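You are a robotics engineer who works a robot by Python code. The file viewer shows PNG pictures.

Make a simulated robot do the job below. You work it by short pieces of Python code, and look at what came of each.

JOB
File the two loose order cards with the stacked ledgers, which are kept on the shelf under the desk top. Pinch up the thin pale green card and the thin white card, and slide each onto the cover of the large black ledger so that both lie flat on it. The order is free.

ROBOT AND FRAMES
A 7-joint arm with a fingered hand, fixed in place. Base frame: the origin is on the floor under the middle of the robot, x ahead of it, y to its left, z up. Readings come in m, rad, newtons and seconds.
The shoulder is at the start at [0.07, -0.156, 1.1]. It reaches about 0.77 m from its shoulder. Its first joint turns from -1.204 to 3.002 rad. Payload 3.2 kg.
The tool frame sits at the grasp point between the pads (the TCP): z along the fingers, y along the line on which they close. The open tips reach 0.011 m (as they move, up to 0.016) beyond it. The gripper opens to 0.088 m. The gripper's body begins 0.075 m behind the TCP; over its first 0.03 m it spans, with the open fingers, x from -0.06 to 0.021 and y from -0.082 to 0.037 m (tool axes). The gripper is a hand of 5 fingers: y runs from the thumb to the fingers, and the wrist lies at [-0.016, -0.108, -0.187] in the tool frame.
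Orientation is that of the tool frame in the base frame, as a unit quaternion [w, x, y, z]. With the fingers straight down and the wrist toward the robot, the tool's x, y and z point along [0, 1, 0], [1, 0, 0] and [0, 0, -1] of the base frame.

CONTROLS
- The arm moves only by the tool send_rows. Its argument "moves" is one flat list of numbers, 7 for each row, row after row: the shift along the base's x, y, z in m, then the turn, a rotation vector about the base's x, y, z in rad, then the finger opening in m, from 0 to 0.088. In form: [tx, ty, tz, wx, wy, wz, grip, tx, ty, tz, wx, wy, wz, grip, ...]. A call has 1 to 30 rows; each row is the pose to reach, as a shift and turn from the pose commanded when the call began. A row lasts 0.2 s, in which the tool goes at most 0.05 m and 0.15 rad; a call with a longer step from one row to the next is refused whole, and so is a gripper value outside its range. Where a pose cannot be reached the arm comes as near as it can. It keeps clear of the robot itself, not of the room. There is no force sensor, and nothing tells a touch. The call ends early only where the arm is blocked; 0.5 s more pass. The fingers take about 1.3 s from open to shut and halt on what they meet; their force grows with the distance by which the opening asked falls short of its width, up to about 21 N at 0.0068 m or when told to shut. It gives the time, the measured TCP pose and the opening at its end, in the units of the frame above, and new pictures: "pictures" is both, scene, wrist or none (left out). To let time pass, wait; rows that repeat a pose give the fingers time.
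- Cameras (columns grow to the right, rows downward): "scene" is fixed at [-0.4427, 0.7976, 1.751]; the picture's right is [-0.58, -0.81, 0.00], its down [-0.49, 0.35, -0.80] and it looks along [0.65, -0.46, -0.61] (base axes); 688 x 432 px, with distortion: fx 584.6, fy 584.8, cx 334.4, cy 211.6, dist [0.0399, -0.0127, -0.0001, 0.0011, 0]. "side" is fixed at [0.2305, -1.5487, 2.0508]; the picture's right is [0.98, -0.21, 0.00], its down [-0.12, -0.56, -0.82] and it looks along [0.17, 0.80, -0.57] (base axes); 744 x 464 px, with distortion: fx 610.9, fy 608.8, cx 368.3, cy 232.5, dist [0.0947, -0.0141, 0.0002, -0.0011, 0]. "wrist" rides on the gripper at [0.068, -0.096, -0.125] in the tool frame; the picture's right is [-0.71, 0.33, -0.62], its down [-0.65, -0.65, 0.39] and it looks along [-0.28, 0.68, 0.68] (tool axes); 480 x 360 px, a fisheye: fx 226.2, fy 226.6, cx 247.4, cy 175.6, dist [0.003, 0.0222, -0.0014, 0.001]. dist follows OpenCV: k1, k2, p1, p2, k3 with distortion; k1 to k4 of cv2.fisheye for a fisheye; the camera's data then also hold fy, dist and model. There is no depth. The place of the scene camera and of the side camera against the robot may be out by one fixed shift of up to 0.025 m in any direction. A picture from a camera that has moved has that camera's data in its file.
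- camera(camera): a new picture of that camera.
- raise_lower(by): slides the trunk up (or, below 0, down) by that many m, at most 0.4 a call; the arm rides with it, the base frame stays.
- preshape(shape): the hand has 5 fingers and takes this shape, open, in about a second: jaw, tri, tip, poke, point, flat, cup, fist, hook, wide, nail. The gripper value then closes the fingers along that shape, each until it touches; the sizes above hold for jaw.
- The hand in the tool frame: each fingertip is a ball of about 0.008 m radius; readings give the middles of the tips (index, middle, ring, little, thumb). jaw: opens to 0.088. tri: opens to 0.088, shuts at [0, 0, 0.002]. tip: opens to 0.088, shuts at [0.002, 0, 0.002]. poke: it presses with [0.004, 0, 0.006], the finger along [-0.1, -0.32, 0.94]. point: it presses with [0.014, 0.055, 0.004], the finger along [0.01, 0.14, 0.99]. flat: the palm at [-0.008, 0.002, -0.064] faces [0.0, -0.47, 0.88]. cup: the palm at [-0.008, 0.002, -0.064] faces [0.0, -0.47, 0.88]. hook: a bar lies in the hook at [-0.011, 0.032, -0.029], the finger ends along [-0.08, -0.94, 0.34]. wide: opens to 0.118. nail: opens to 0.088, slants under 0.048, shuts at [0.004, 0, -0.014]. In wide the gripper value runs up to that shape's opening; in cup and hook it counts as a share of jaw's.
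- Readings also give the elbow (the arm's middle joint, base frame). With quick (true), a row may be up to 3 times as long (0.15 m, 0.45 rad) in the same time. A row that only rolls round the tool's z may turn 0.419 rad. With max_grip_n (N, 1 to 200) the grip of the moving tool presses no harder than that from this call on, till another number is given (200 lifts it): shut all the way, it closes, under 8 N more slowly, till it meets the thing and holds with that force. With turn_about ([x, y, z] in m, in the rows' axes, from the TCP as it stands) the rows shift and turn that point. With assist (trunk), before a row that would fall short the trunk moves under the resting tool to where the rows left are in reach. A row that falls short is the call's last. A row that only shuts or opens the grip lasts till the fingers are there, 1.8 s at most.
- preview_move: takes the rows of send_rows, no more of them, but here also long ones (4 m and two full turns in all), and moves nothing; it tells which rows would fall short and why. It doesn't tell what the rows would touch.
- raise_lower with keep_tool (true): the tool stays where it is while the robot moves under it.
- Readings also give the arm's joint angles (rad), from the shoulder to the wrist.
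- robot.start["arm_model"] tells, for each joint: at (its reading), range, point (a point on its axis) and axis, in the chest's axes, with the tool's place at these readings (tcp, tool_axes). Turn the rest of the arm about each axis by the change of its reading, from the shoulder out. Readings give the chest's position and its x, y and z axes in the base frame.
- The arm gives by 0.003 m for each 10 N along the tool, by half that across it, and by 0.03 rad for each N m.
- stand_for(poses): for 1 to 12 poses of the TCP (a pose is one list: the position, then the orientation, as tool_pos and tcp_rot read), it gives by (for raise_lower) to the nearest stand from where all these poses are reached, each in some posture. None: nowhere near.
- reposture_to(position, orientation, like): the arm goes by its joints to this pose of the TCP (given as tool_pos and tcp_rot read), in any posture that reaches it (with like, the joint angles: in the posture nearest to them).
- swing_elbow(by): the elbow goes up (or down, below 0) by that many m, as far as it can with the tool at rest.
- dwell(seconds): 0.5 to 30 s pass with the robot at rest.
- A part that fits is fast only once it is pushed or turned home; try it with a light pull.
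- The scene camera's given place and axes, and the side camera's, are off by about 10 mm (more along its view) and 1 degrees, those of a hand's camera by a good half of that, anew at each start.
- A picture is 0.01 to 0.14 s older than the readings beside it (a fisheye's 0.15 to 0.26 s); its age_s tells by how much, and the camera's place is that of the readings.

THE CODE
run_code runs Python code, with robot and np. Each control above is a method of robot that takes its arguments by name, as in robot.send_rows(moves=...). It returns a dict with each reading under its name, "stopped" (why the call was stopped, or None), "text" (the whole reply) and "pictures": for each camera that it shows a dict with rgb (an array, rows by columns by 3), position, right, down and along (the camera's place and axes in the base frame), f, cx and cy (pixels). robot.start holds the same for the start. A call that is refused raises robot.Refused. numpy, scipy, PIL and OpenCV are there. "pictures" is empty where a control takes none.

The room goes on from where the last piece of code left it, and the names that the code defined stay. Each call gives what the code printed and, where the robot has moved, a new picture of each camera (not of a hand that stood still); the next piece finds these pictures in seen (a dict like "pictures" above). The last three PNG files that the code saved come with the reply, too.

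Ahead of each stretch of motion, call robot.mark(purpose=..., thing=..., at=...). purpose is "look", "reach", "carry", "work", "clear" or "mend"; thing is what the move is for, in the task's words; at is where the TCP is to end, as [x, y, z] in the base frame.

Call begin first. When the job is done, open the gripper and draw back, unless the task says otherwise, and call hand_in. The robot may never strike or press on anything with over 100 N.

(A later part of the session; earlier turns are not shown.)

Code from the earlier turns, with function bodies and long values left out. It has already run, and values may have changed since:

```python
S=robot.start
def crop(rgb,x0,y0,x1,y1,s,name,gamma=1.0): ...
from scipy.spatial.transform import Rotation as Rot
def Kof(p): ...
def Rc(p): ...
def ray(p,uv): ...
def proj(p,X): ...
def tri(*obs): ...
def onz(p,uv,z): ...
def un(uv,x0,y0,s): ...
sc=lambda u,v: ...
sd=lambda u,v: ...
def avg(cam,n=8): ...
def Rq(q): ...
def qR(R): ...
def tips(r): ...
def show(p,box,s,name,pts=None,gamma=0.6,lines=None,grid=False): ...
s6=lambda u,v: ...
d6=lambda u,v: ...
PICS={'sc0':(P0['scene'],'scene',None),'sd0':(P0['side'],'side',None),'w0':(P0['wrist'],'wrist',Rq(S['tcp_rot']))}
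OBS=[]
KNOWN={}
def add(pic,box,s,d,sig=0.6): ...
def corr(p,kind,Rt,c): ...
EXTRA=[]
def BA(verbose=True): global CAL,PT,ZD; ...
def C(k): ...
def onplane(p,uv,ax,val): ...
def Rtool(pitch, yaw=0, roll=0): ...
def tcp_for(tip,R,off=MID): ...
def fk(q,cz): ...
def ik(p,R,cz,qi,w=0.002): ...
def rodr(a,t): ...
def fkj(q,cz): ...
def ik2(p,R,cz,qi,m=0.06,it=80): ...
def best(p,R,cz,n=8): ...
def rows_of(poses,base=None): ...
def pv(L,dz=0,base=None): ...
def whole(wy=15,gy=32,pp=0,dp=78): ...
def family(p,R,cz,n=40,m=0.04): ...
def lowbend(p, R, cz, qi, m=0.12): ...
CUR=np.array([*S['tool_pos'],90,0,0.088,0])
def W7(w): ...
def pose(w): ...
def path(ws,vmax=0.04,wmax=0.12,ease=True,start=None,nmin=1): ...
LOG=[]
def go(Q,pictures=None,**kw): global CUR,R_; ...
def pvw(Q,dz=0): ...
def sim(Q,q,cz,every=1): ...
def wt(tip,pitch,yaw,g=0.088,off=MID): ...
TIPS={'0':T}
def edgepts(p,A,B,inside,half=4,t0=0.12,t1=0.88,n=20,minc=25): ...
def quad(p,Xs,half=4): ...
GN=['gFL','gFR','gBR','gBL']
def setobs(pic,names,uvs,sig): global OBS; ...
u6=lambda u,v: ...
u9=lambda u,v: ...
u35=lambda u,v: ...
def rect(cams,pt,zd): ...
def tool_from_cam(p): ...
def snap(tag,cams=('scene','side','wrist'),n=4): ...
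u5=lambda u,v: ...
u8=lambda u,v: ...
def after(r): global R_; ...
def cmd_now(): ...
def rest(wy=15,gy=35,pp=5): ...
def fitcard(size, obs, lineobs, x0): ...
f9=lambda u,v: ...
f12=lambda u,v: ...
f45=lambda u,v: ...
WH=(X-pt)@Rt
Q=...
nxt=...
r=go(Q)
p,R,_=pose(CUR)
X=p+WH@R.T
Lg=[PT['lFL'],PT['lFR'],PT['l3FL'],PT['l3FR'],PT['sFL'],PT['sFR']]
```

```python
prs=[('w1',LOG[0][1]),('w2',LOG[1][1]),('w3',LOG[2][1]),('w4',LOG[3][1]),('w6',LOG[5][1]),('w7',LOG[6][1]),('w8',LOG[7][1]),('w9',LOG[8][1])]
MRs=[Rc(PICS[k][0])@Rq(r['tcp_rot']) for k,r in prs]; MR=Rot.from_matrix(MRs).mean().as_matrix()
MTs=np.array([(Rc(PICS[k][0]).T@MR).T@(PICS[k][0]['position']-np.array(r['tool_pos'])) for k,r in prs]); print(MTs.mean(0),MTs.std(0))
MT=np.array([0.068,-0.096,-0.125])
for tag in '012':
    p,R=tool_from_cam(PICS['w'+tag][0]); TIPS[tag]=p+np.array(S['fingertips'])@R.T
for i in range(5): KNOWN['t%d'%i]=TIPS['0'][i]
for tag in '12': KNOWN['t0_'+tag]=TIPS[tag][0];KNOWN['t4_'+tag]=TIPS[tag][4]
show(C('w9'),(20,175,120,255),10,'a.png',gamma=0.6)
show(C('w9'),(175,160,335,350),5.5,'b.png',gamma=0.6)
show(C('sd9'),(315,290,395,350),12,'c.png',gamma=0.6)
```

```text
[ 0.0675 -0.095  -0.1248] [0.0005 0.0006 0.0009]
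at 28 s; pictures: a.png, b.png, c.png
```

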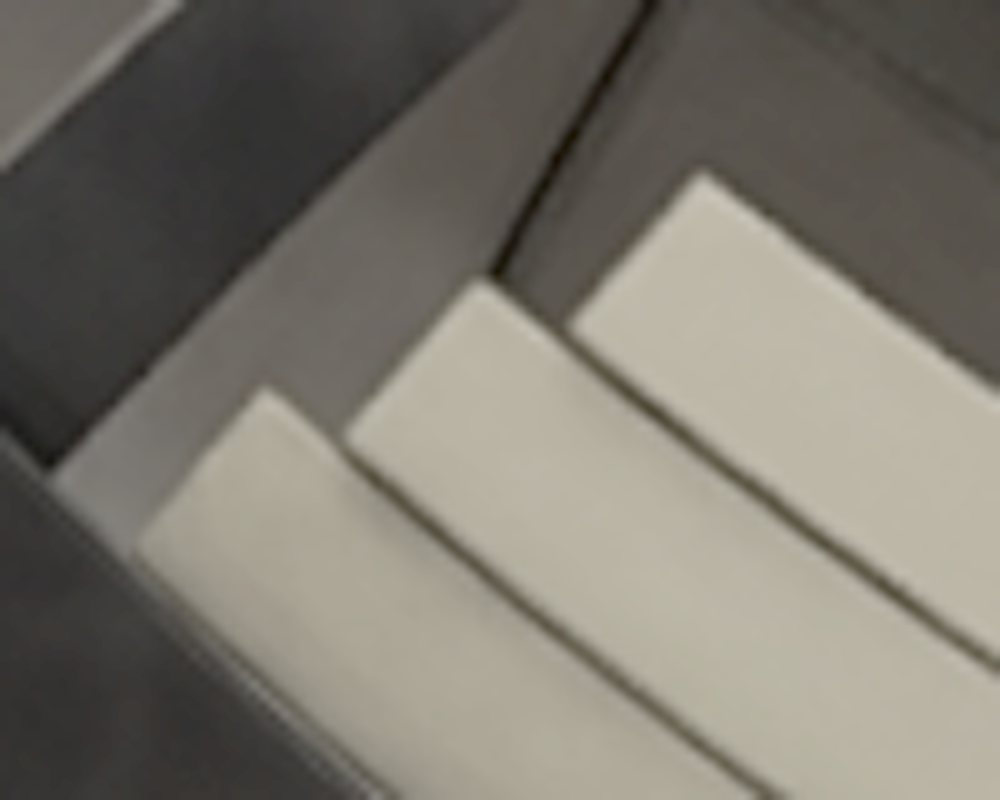

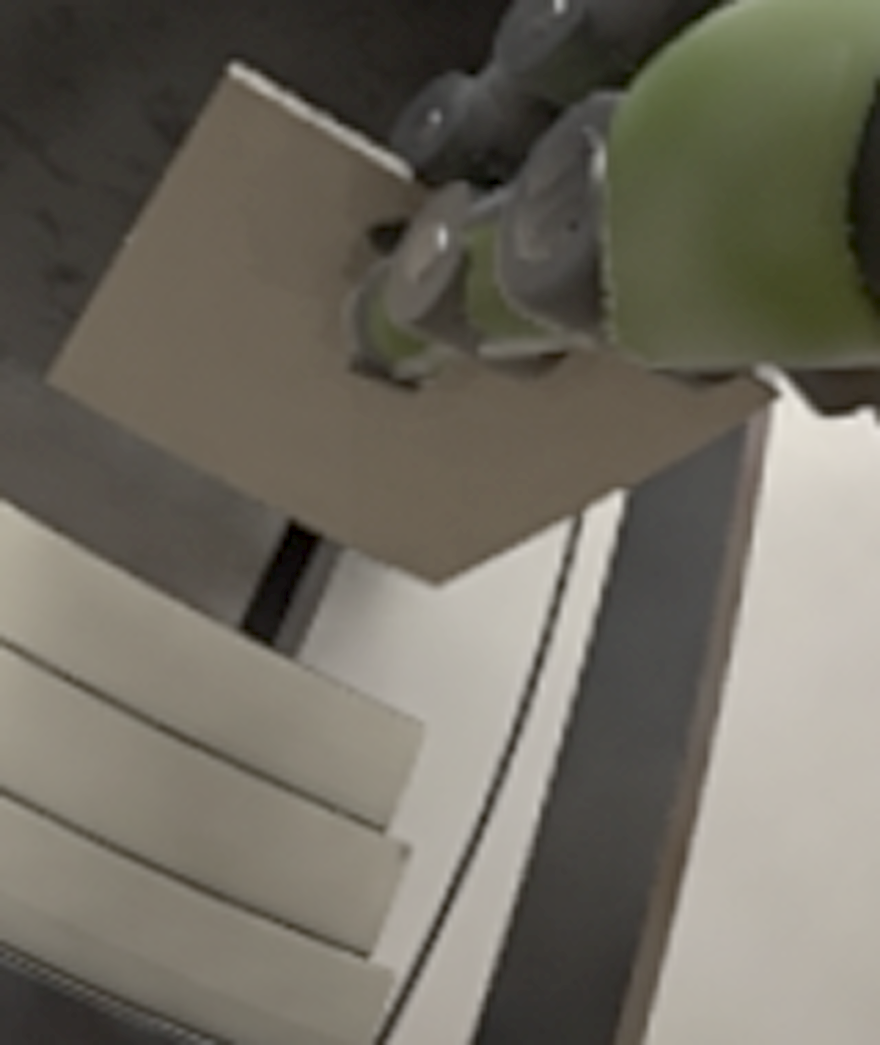

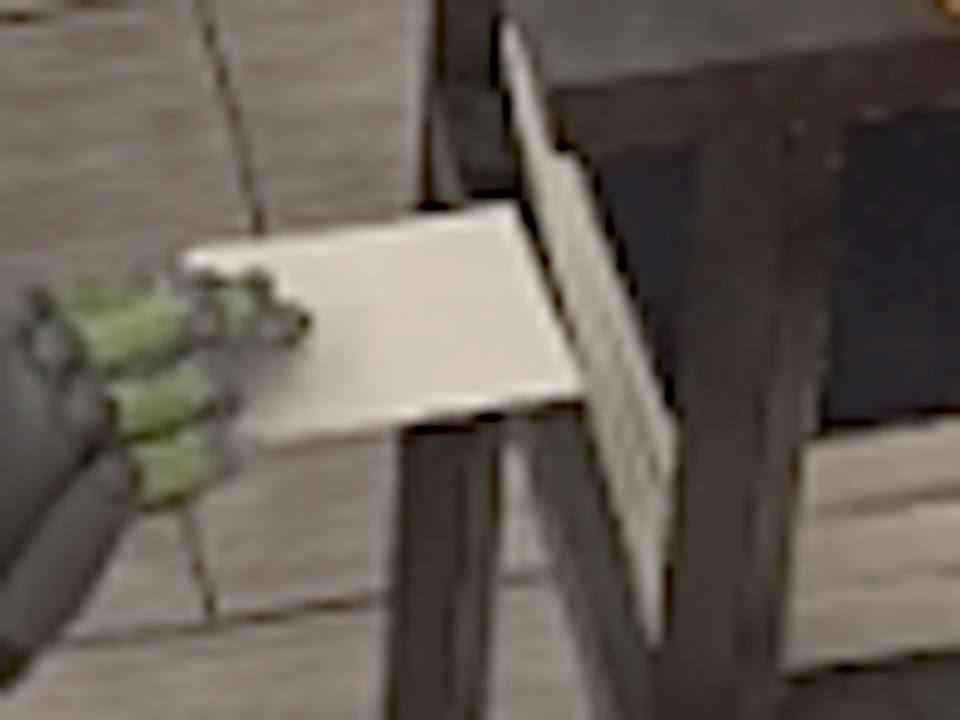

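```python
add('w9',(20,175),10,{'lFL':(703,167),'l2FL':(481,273)},0.6)
add('w9',(175,160),5.5,{'lFR':(426,724),'l2FR':(413,847),'hFL':(230,70),'hFR':(781,397),'hBR':(440,587),'hBL':(45,381)},0.7)
add('sc9',(270,220),8,{'hFL':(750,613),'hBL':(566,461),'hBR':(742,355),'l2FL':(222,649)},0.5)
add('sd9',(315,290),12,{'hFL':(180,252),'hBL':(513,203),'hBR':(588,391)},0.5)
add('sc0',(215,185),6,{'l2FR':(893,499)},0.6)
HN=['hFL','hFR','hBR','hBL']
def hand(cams,pt,zd):
    X=np.array([pt[k] for k in HN]); return list((X[0]+X[2]-X[1]-X[3])/0.0005)+[((X[1]-X[0])@(X[3]-X[0]))/0.095/0.0005,(np.linalg.norm(X[1]-X[0])-np.linalg.norm(pt['wFL']-pt['wFR']))/0.0005,(np.linalg.norm(X[3]-X[0])-np.linalg.norm(pt['wFL']-pt['wBL']))/0.0005,(pt['l2FL'][2]-pt['l2FR'][2])/0.001]
EXTRA.append(hand)
OBS.append(('sc9','hFR',proj(C('sc9'),X[1])[0],20))
BA(False); print(ZD,CAL)
for k in ['lFL','lFR','l2FL','l2FR','l3FL','l3FR','sFL','sFR','dFR']+HN+GN: print(k,PT[k])
pt,Rt=tool_from_cam(PICS['w9'][0]); print(pt,CUR[:3]); WH=(np.array([PT[k] for k in HN])-pt)@Rt; print(WH)
```

```text
0.8015805947140227 {'scene': array([ 0.0023,  0.0045, -0.0036, -0.0045,  0.0115, -0.0007]), 'side': array([-0.0023, -0.0001,  0.0038, -0.0064,  0.0038, -0.0125]), 'wrist': array([-0.0022, -0.0005,  0.0049,  0.002 , -0.0025,  0.0046]), 'shift': array([-0.    ,  0.0071,  0.0002])}
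lFL [0.5673 0.1886 0.5412]
lFR [ 0.5745 -0.0301  0.5405]
l2FL [0.5699 0.2048 0.5146]
l2FR [ 0.5716 -0.0361  0.5139]
l3FL [0.5773 0.2186 0.4603]
l3FR [ 0.5653 -0.0434  0.4603]
sFL [0.5526 0.2481 0.4595]
sFR [ 0.552  -0.0776  0.4595]
dFR [ 0.5111 -0.1506  0.8014]
hFL [0.4422 0.0669 0.5616]
hFR [ 0.4472 -0.0187  0.5643]
hBR [ 0.5485 -0.0133  0.5593]
hBL [0.5436 0.0725 0.5565]
gFL [0.4971 0.3832 0.8025]
gFR [0.5112 0.2826 0.8025]
gBR [0.5975 0.2945 0.8028]
gBL [0.5833 0.3952 0.8026]
[0.4612 0.0311 0.5627] [0.46 0.03 0.56]
[[ 0.0398 -0.0015 -0.0075]
 [-0.0434  0.0015 -0.0281]
 [-0.0682 -0.0017  0.0704]
 [ 0.0152 -0.0047  0.091 ]]
at 28 s; pictures: none, as the robot has not moved
```

```python
Q=path([(0.49,0.029,0.552,0,16.3,0,1),(0.53,0.028,0.5445,-0.5,16,0,1.5),(0.553,0.028,0.541,-0.5,16,0,1.5)],vmax=0.018)
for w in Q:
    p,R,_=pose(w); X=p+np.array([0.0008,0.0012,0.0018])+WH@R.T; print(w[:5].round(3),'xmax %.3f'%X[:,0].max(),X[:,2],X.mean(0))
print(pvw(Q))
robot.mark(purpose='carry',thing='thin white card',at=[0.553,0.028,0.541])
r=go(Q); print(r['fingertips'])
snap('10'); p,R=tool_from_cam(PICS['w10'][0]); X=p+WH@R.T; print(X)
Lg=[PT['lFL'],PT['lFR']]
show(C('w10'),(120,120,360,340),4.5,'a.png',np.r_[X,Lg],gamma=0.5)
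show(C('sc10'),(275,225,395,325),8,'b.png',np.r_[X,Lg],gamma=0.6)
```

```text
[ 0.469  0.03   0.557  0.63  16.736] xmax 0.557 [0.558  0.5606 0.5562 0.5535] [0.504  0.0264 0.5571]
[ 0.486  0.029  0.553  0.095 16.362] xmax 0.573 [0.554  0.5556 0.5519 0.5502] [0.5205 0.0257 0.5529]
[ 0.502  0.029  0.549 -0.223 16.163] xmax 0.590 [0.5506 0.5517 0.5483 0.5472] [0.5373 0.025  0.5494]
[ 0.519  0.028  0.546 -0.45  16.029] xmax 0.606 [0.5476 0.5483 0.5452 0.5445] [0.5541 0.0245 0.5464]
[ 0.536  0.028  0.544 -0.5   16.   ] xmax 0.623 [0.5448 0.5454 0.5424 0.5418] [0.571  0.0243 0.5436]
[ 0.548  0.028  0.542 -0.5   16.   ] xmax 0.635 [0.543  0.5436 0.5406 0.54  ] [0.5828 0.0243 0.5418]
[ 0.553  0.028  0.541 -0.5   16.   ] xmax 0.640 [0.5423 0.5429 0.5399 0.5393] [0.5879 0.0243 0.5411]
every row is in reach
fingertips at the last pose, as now bent (base frame): [[0.551, 0.036, 0.546], [0.558, 0.02, 0.547], [0.507, -0.014, 0.538], [0.507, -0.029, 0.534], [0.555, 0.029, 0.534]]
stopped None t 29.4 pos [0.5519, 0.0275, 0.5408] err [-0.0011 -0.0005 -0.0002] roterr [-0.0001 -0.      0.0005] w 0.0001 
 q [0.974, 0.459, 1.248, 1.349, -1.401, 1.536, -0.642] elbow [0.2591, -0.2413, 0.6218] chest [0.0007, -0.0012, 0.7616]
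[[0.0093, 0.0048, 0.0003], [-0.0085, 0.0054, 0.0028], [-0.0281, -0.0013, -0.0554], [-0.0419, -0.0051, -0.0615], [-0.0004, -0.0065, 0.0019]]
settled [0.5534 0.0254 0.5423] err [ 0.0004 -0.0026  0.0013] [ 0.     -0.0003 -0.0021]
[[ 0.5352  0.0617  0.5418]
 [ 0.5383 -0.0241  0.5424]
 [ 0.6397 -0.0209  0.5395]
 [ 0.6368  0.065   0.5388]]
at 29 s; pictures: scene, wrist, side, a.png, b.png
```

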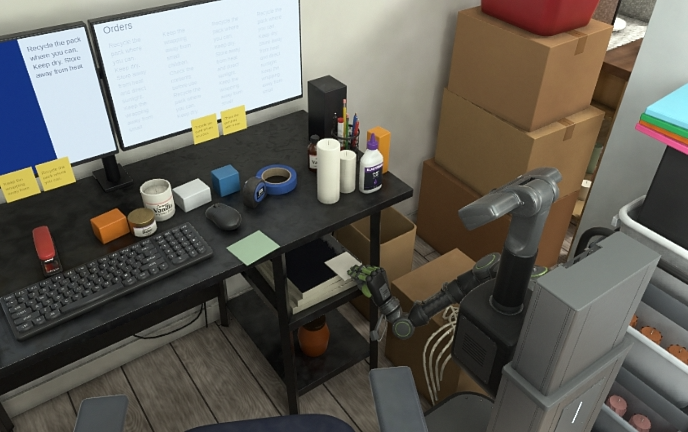

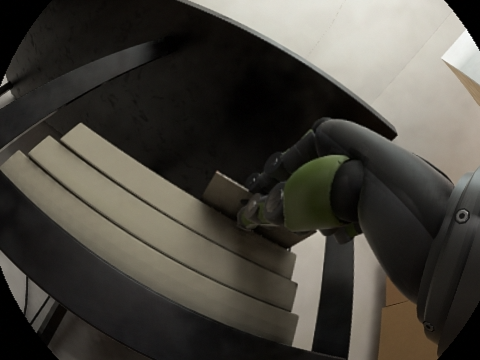

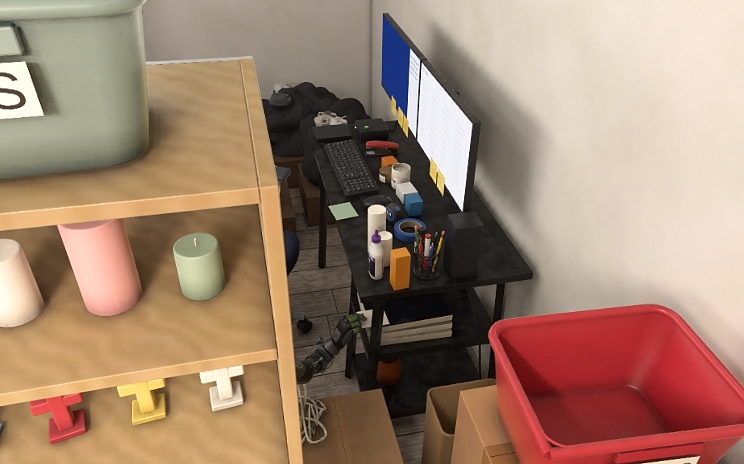

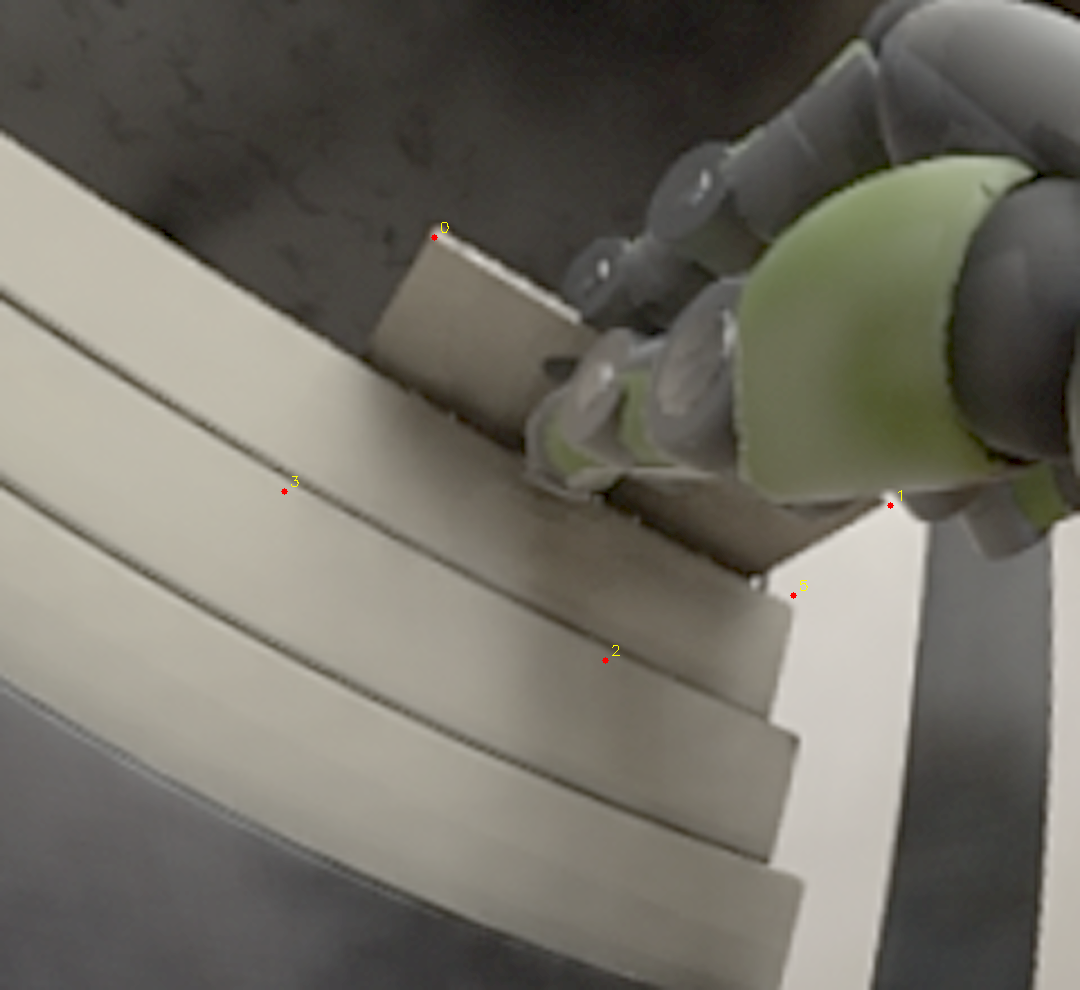

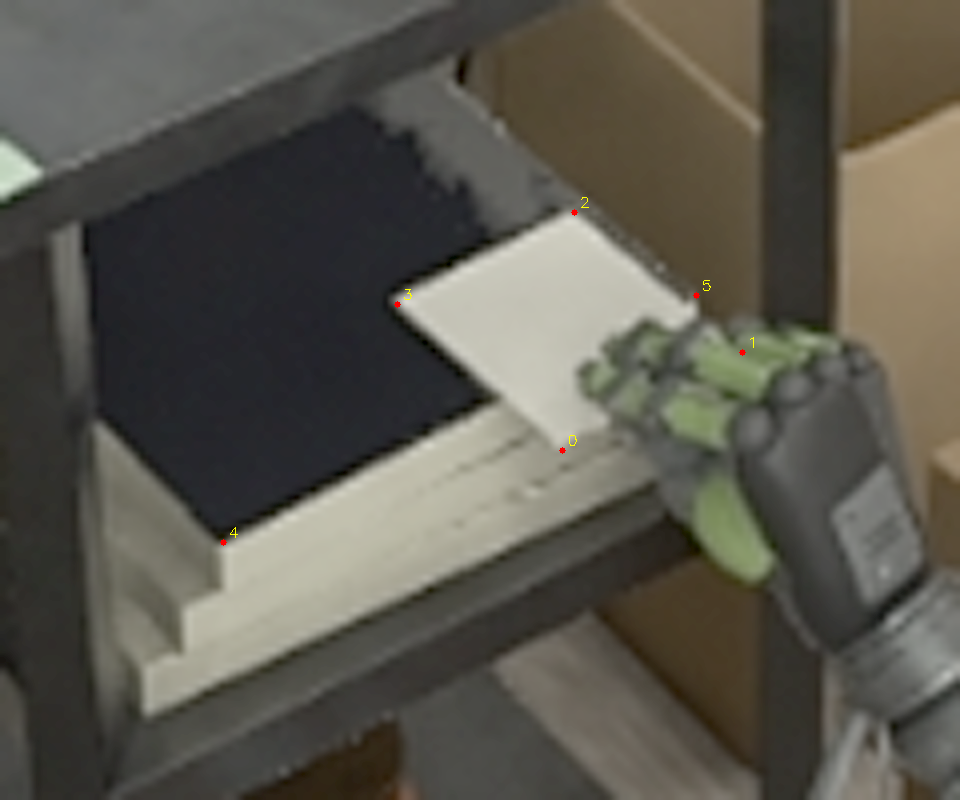

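```python
robot.mark(purpose='work',thing='thin white card',at=[0.592,0.035,0.53])
w=CUR.copy(); w[5]=0.028
r=go([w]); print(r['fingertips'])
snap('11',('scene','wrist'))
show(C('w11'),(120,120,360,340),4,'a.png',np.r_[X,Lg],gamma=0.5)
show(C('sc11'),(275,225,395,325),8,'b.png',np.r_[X,Lg],gamma=0.6)
```

```text
stopped None t 31.2 pos [0.5515, 0.0274, 0.5405] err [-0.0015 -0.0006 -0.0005] roterr [-0.0001  0.     -0.0035] w 0.0243 
 q [0.974, 0.461, 1.248, 1.353, -1.401, 1.536, -0.644] elbow [0.2591, -0.2413, 0.6218] chest [0.0007, -0.0012, 0.7615]
[[0.0092, 0.0193, 0.002], [-0.0082, 0.0217, 0.0027], [-0.0283, -0.0044, -0.048], [-0.0415, -0.0072, -0.053], [-0.0001, -0.0233, 0.0039]]
settled [0.553  0.0253 0.542 ] err [-0.     -0.0027  0.001 ] [-0.0005  0.0008 -0.0024]
at 31 s; pictures: scene, wrist, side, a.png, b.png
```

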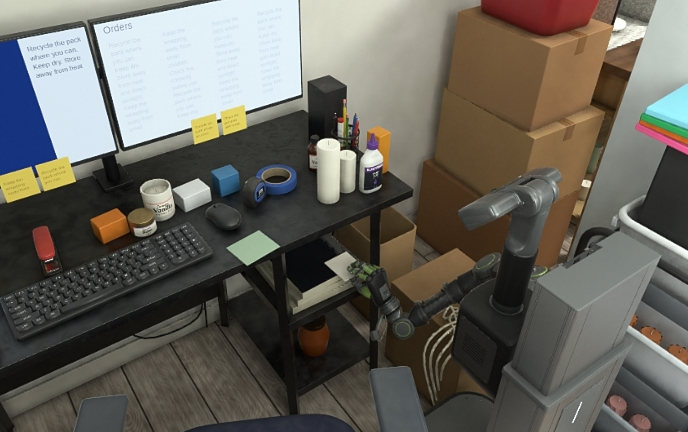

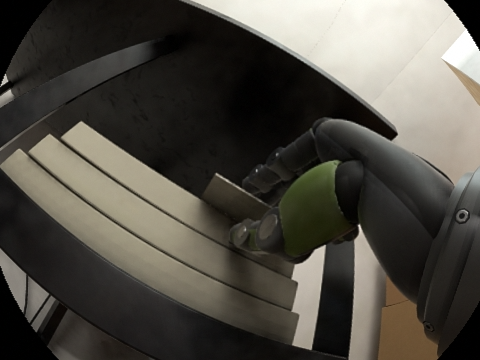

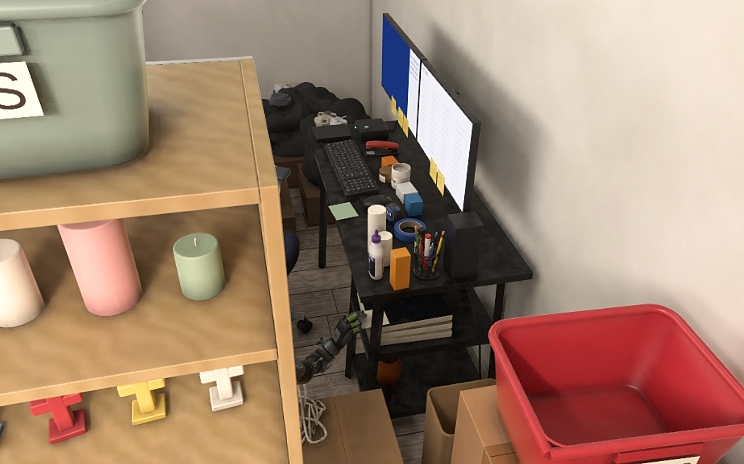

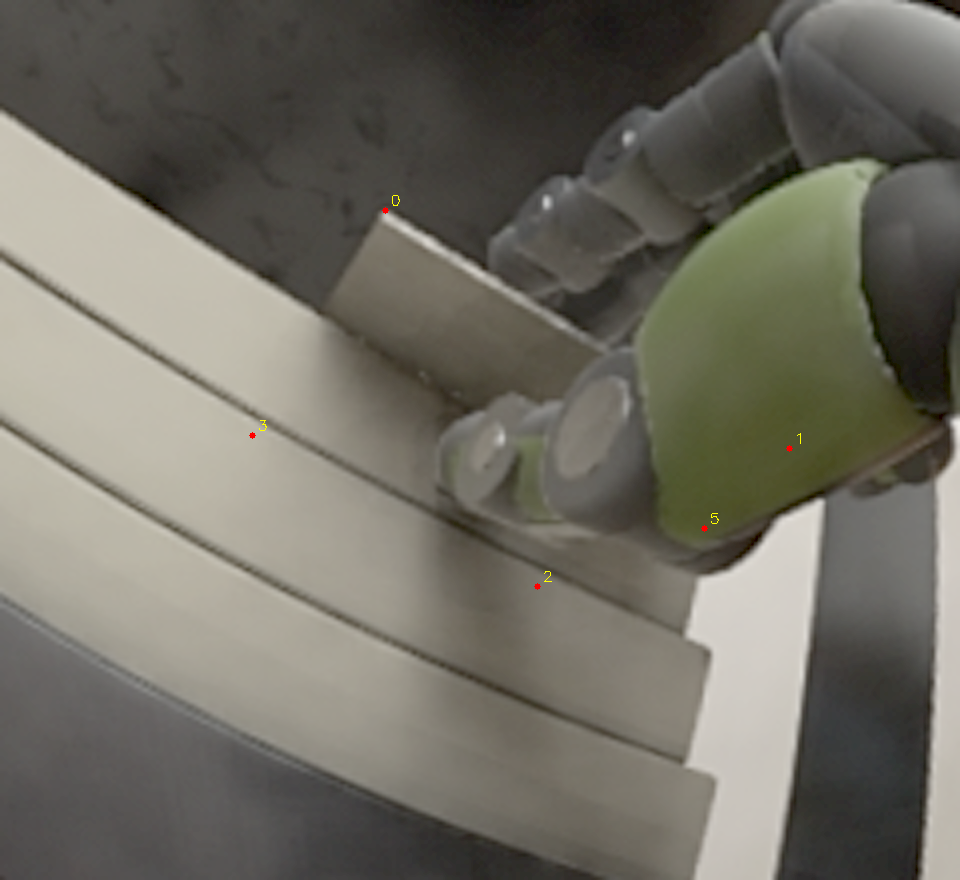

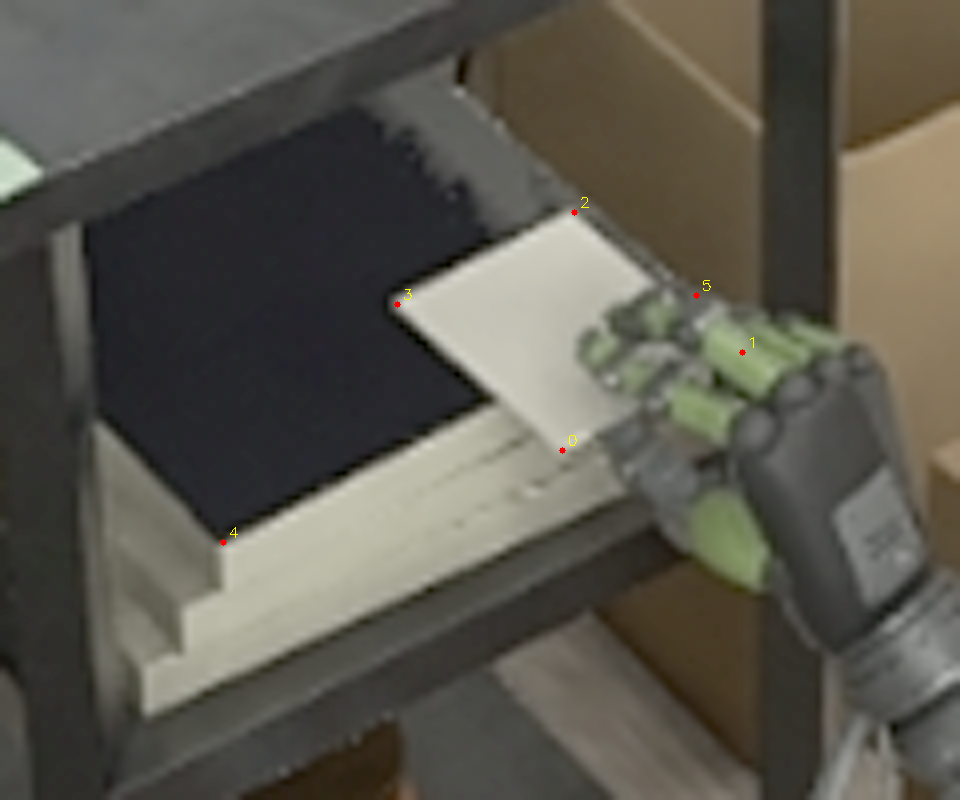

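```python
MID=np.array([-0.0102,0.0513,0.0033])
def wt(tip,pitch,yaw,g=0.088): return [*tcp_for(tip,Rtool(pitch,yaw),MID),pitch,yaw,g]
def handpts(w):
    g=w[5]; h=0.0085+g*0.49
    F={'idx':[0.009,h,0.001],'mid':[-0.01,h,0.004],'thumb':[0,-h-0.001,0.003],'thumb2':[0,-min(0.053,h+0.015),-0.025],'ringDIP':[-0.029,-0.004,-0.032],'ringPIP':[-0.029,0.028,-0.029],'litDIP':[-0.043,-0.006,-0.036],'litPIP':[-0.047,0.02,-0.036],'side':[-0.053,0.02,-0.07]}
    p,R,_=pose(w); return {k:p+R@np.array(v) for k,v in F.items()}
def dbox(x,lo,hi): return np.linalg.norm(np.maximum(0,np.maximum(np.array(lo)-x,x-np.array(hi))))
def clear(Q,boxes):
    for w in Q:
        H=handpts(w); s=''
        for b,(lo,hi) in boxes.items():
            k=min(H,key=lambda k:dbox(H[k],lo,hi)); s+=' | %s %s %.3f'%(b,k,dbox(H[k],lo,hi)-0.008)
        print(np.round(w[:6],3),s)
BX={'card':([0.536,-0.024,0.541],[0.64,0.065,0.5425]),'ledg':([0.569,-0.04,0.46],[0.87,0.2,0.541]),'legR':([0.54,-0.11,0],[0.58,-0.072,0.78]),'shelf':([0.55,-0.08,0.43],[1,0.25,0.46])}
a=wt([0.589,0.0215,0.556],65,4); b=wt([0.589,0.0215,0.546],65,4)
Q=path([(0.545,0.028,0.543,15,13,0.055,1),(0.541,0.029,0.542,40,8,0.085,0),a,b],vmax=0.008,wmax=0.12)
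clear(Q,BX); print(pvw(Q+[W7(wt([0.645,0.0255,0.5455],65,4))]))
```

```text
[ 0.551  0.028  0.542  3.03  15.324  0.035]  | card ringDIP 0.001 | ledg thumb 0.009 | legR litPIP 0.038 | shelf thumb2 0.042
[ 0.547  0.028  0.543  9.447 14.085  0.046]  | card ringDIP 0.005 | ledg thumb 0.016 | legR litPIP 0.040 | shelf thumb 0.043
[ 0.545  0.028  0.543 15.86  12.83   0.056]  | card ringDIP 0.009 | ledg thumb 0.023 | legR litPIP 0.041 | shelf thumb 0.040
[ 0.543  0.028  0.543 22.259 11.528  0.066]  | card ringDIP 0.011 | ledg mid 0.030 | legR litPIP 0.042 | shelf thumb 0.039
[ 0.542  0.029  0.543 28.653 10.204  0.075]  | card ringDIP 0.014 | ledg mid 0.032 | legR litPIP 0.044 | shelf thumb 0.041
[ 0.541  0.029  0.542 35.059  8.92   0.082]  | card ringDIP 0.016 | ledg mid 0.031 | legR litPIP 0.044 | shelf thumb 0.045
[ 0.541  0.029  0.542 41.489  7.739  0.085]  | card ringDIP 0.017 | ledg mid 0.028 | legR litPIP 0.045 | shelf thumb 0.050
[ 0.541  0.029  0.541 47.938  6.666  0.086]  | card ringDIP 0.018 | ledg mid 0.023 | legR side 0.043 | shelf thumb 0.056
[ 0.541  0.029  0.541 54.395  5.637  0.087]  | card mid 0.017 | ledg mid 0.018 | legR side 0.041 | shelf thumb 0.061
[ 0.541  0.028  0.54  60.856  4.633  0.088]  | card mid 0.011 | ledg mid 0.012 | legR side 0.040 | shelf thumb 0.066
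[ 0.541  0.028  0.535 65.     4.     0.088]  | card mid 0.003 | ledg mid 0.004 | legR side 0.039 | shelf thumb 0.067
[ 0.541  0.028  0.53  65.     4.     0.088]  | card mid -0.003 | ledg mid -0.001 | legR side 0.039 | shelf thumb 0.063
[ 0.541  0.028  0.527 65.     4.     0.088]  | card mid -0.005 | ledg mid -0.003 | legR side 0.039 | shelf thumb 0.062
every row is in reach
fingertips at the last pose, as now bent (base frame): [[0.614, 0.042, 0.532], [0.618, 0.025, 0.533], [0.575, 0.003, 0.569], [0.571, -0.012, 0.572], [0.577, 0.031, 0.514]]
at 31 s; pictures: scene, wrist, side
```

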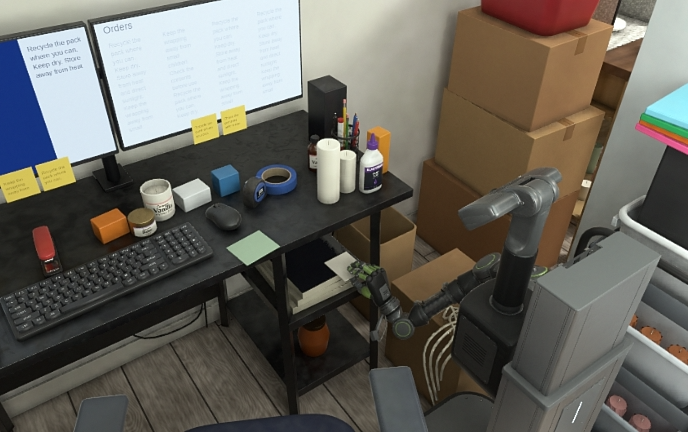

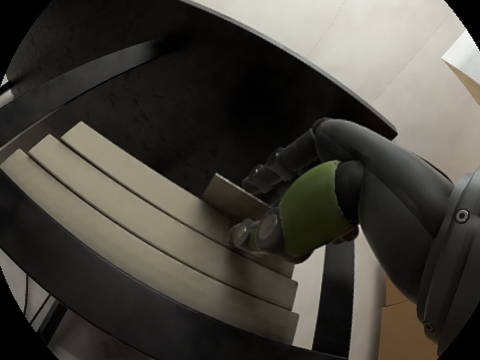

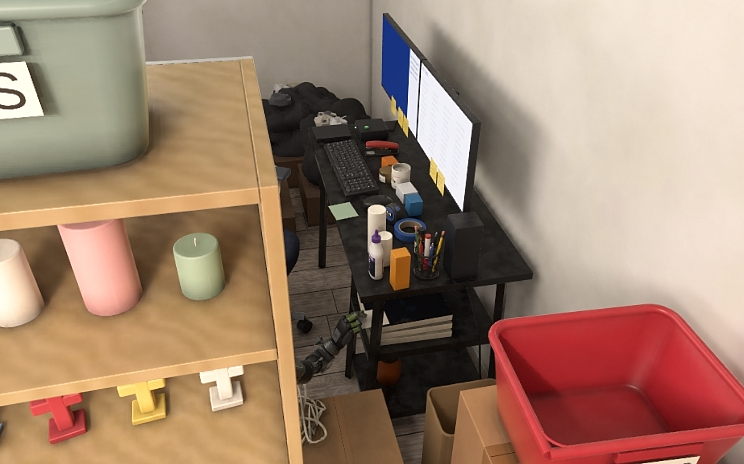

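```python
r=go(Q); print(r['fingertips'])
snap('12',('scene','wrist')); print(TIPS['12'])
show(C('w12'),(90,60,360,330),3.8,'a.png',np.r_[X,Lg,TIPS['12'][:2]],gamma=0.55)
show(C('sc12'),(275,225,395,325),8,'b.png',np.r_[X,Lg],gamma=0.6)
```

```text
stopped None t 34.2 pos [0.54, 0.0265, 0.527] err [-0.0005 -0.0018 -0.0003] roterr [ 0.0005 -0.0014 -0.0002] w 0.0845 
 q [1.203, 0.665, 1.574, 1.988, 0.127, 1.264, -1.635] elbow [0.2696, -0.2877, 0.6876] chest [0.0013, -0.0007, 0.7628]
[[0.0098, 0.046, -0.0001], [-0.0096, 0.0517, 0.0041], [-0.0283, -0.0044, -0.048], [-0.0415, -0.0072, -0.053], [0.0002, -0.052, 0.0019]]
settled [0.5402 0.0259 0.529 ] err [-0.0004 -0.0025  0.0017] [ 0.0009 -0.0025  0.0006]
[[ 0.581   0.0386  0.5486]
 [ 0.5892  0.0197  0.5472]
 [ 0.5178 -0.0041  0.5706]
 [ 0.5141 -0.0176  0.5739]
 [ 0.494   0.0228  0.5052]]
at 34 s; pictures: scene, wrist, side, a.png, b.png
```

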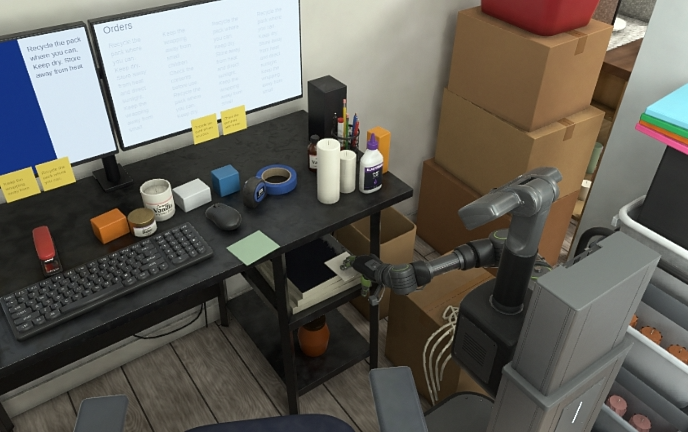

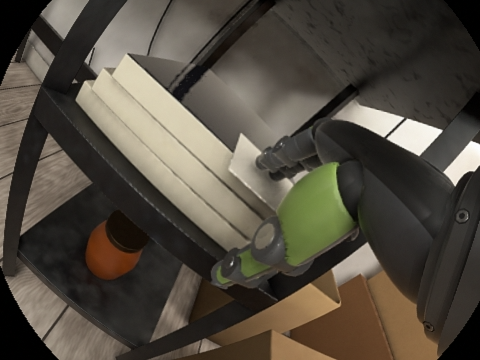

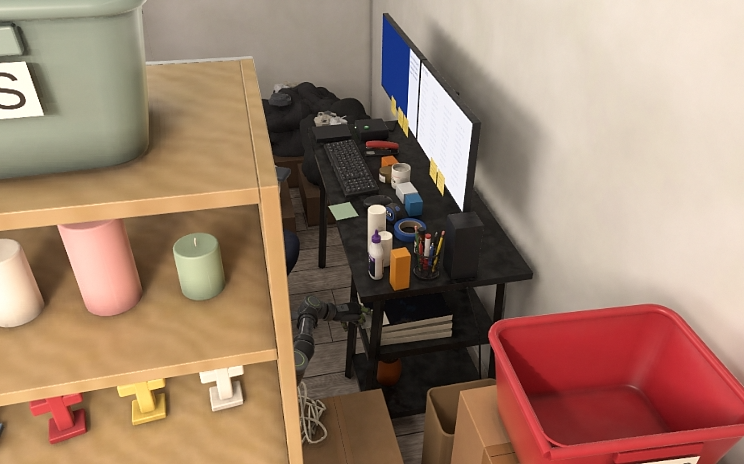

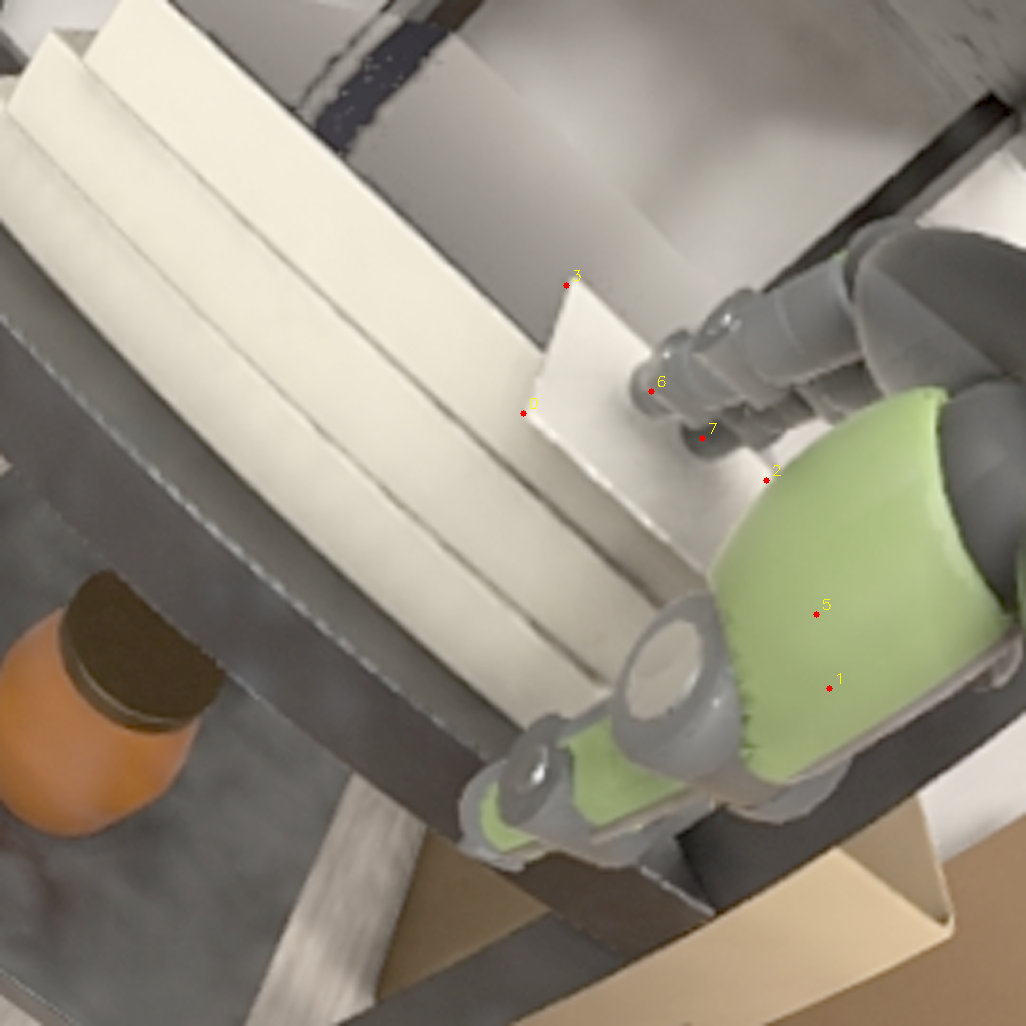

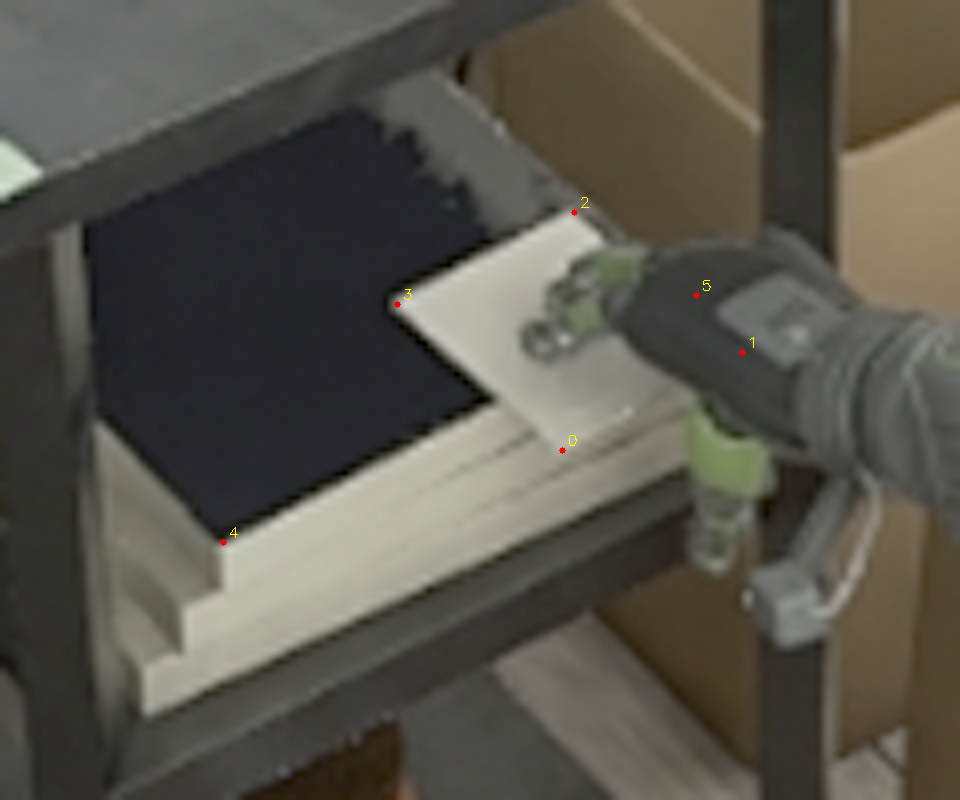

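```python
b=CUR.copy(); b[:3]+=[0.054,0.005,-0.0007]
a=CUR.copy(); a[:3]+=[0.004,0.0004,-0.0007]
Q=[a]+path([b],vmax=0.012,start=a)
robot.mark(purpose='work',thing='thin white card',at=[round(float(x),3) for x in b[:3]])
print(len(Q),pvw(Q)[:30])
r=go(Q); print(r['fingertips'])
snap('13',('scene','wrist')); print(TIPS['13'])
X2=X+[0.054,0.005,0]; X2[:,2]=0.542
show(C('w13'),(90,60,360,330),3.8,'a.png',np.r_[X2,Lg,TIPS['13'][:2]],gamma=0.55)
show(C('sc13'),(275,215,395,315),8,'b.png',np.r_[X2,Lg],gamma=0.6)
```

```text
7 every row is in reach
fingerti
stopped None t 36.0 pos [0.5946, 0.0329, 0.5259] err [ 0.0001 -0.0004 -0.0007] roterr [ 0.001  -0.0045 -0.0015] w 0.0872 
 q [1.239, 0.562, 1.595, 1.745, 0.187, 1.133, -1.693] elbow [0.2833, -0.2646, 0.6884] chest [0.0015, -0.0007, 0.7616]
[[0.0092, 0.0501, -0.0011], [-0.0091, 0.0509, 0.0023], [-0.0283, -0.0044, -0.048], [-0.0415, -0.0072, -0.053], [0.0002, -0.052, 0.0019]]
settled [0.5944 0.0325 0.5273] err [-0.0001 -0.0009  0.0007] [-0.0003 -0.0022 -0.0002]
[[ 0.6385  0.0448  0.5496]
 [ 0.642   0.0267  0.5468]
 [ 0.572   0.0026  0.5689]
 [ 0.5683 -0.0109  0.5723]
 [ 0.5482  0.0294  0.5035]]
at 36 s; pictures: scene, wrist, side, a.png, b.png
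```

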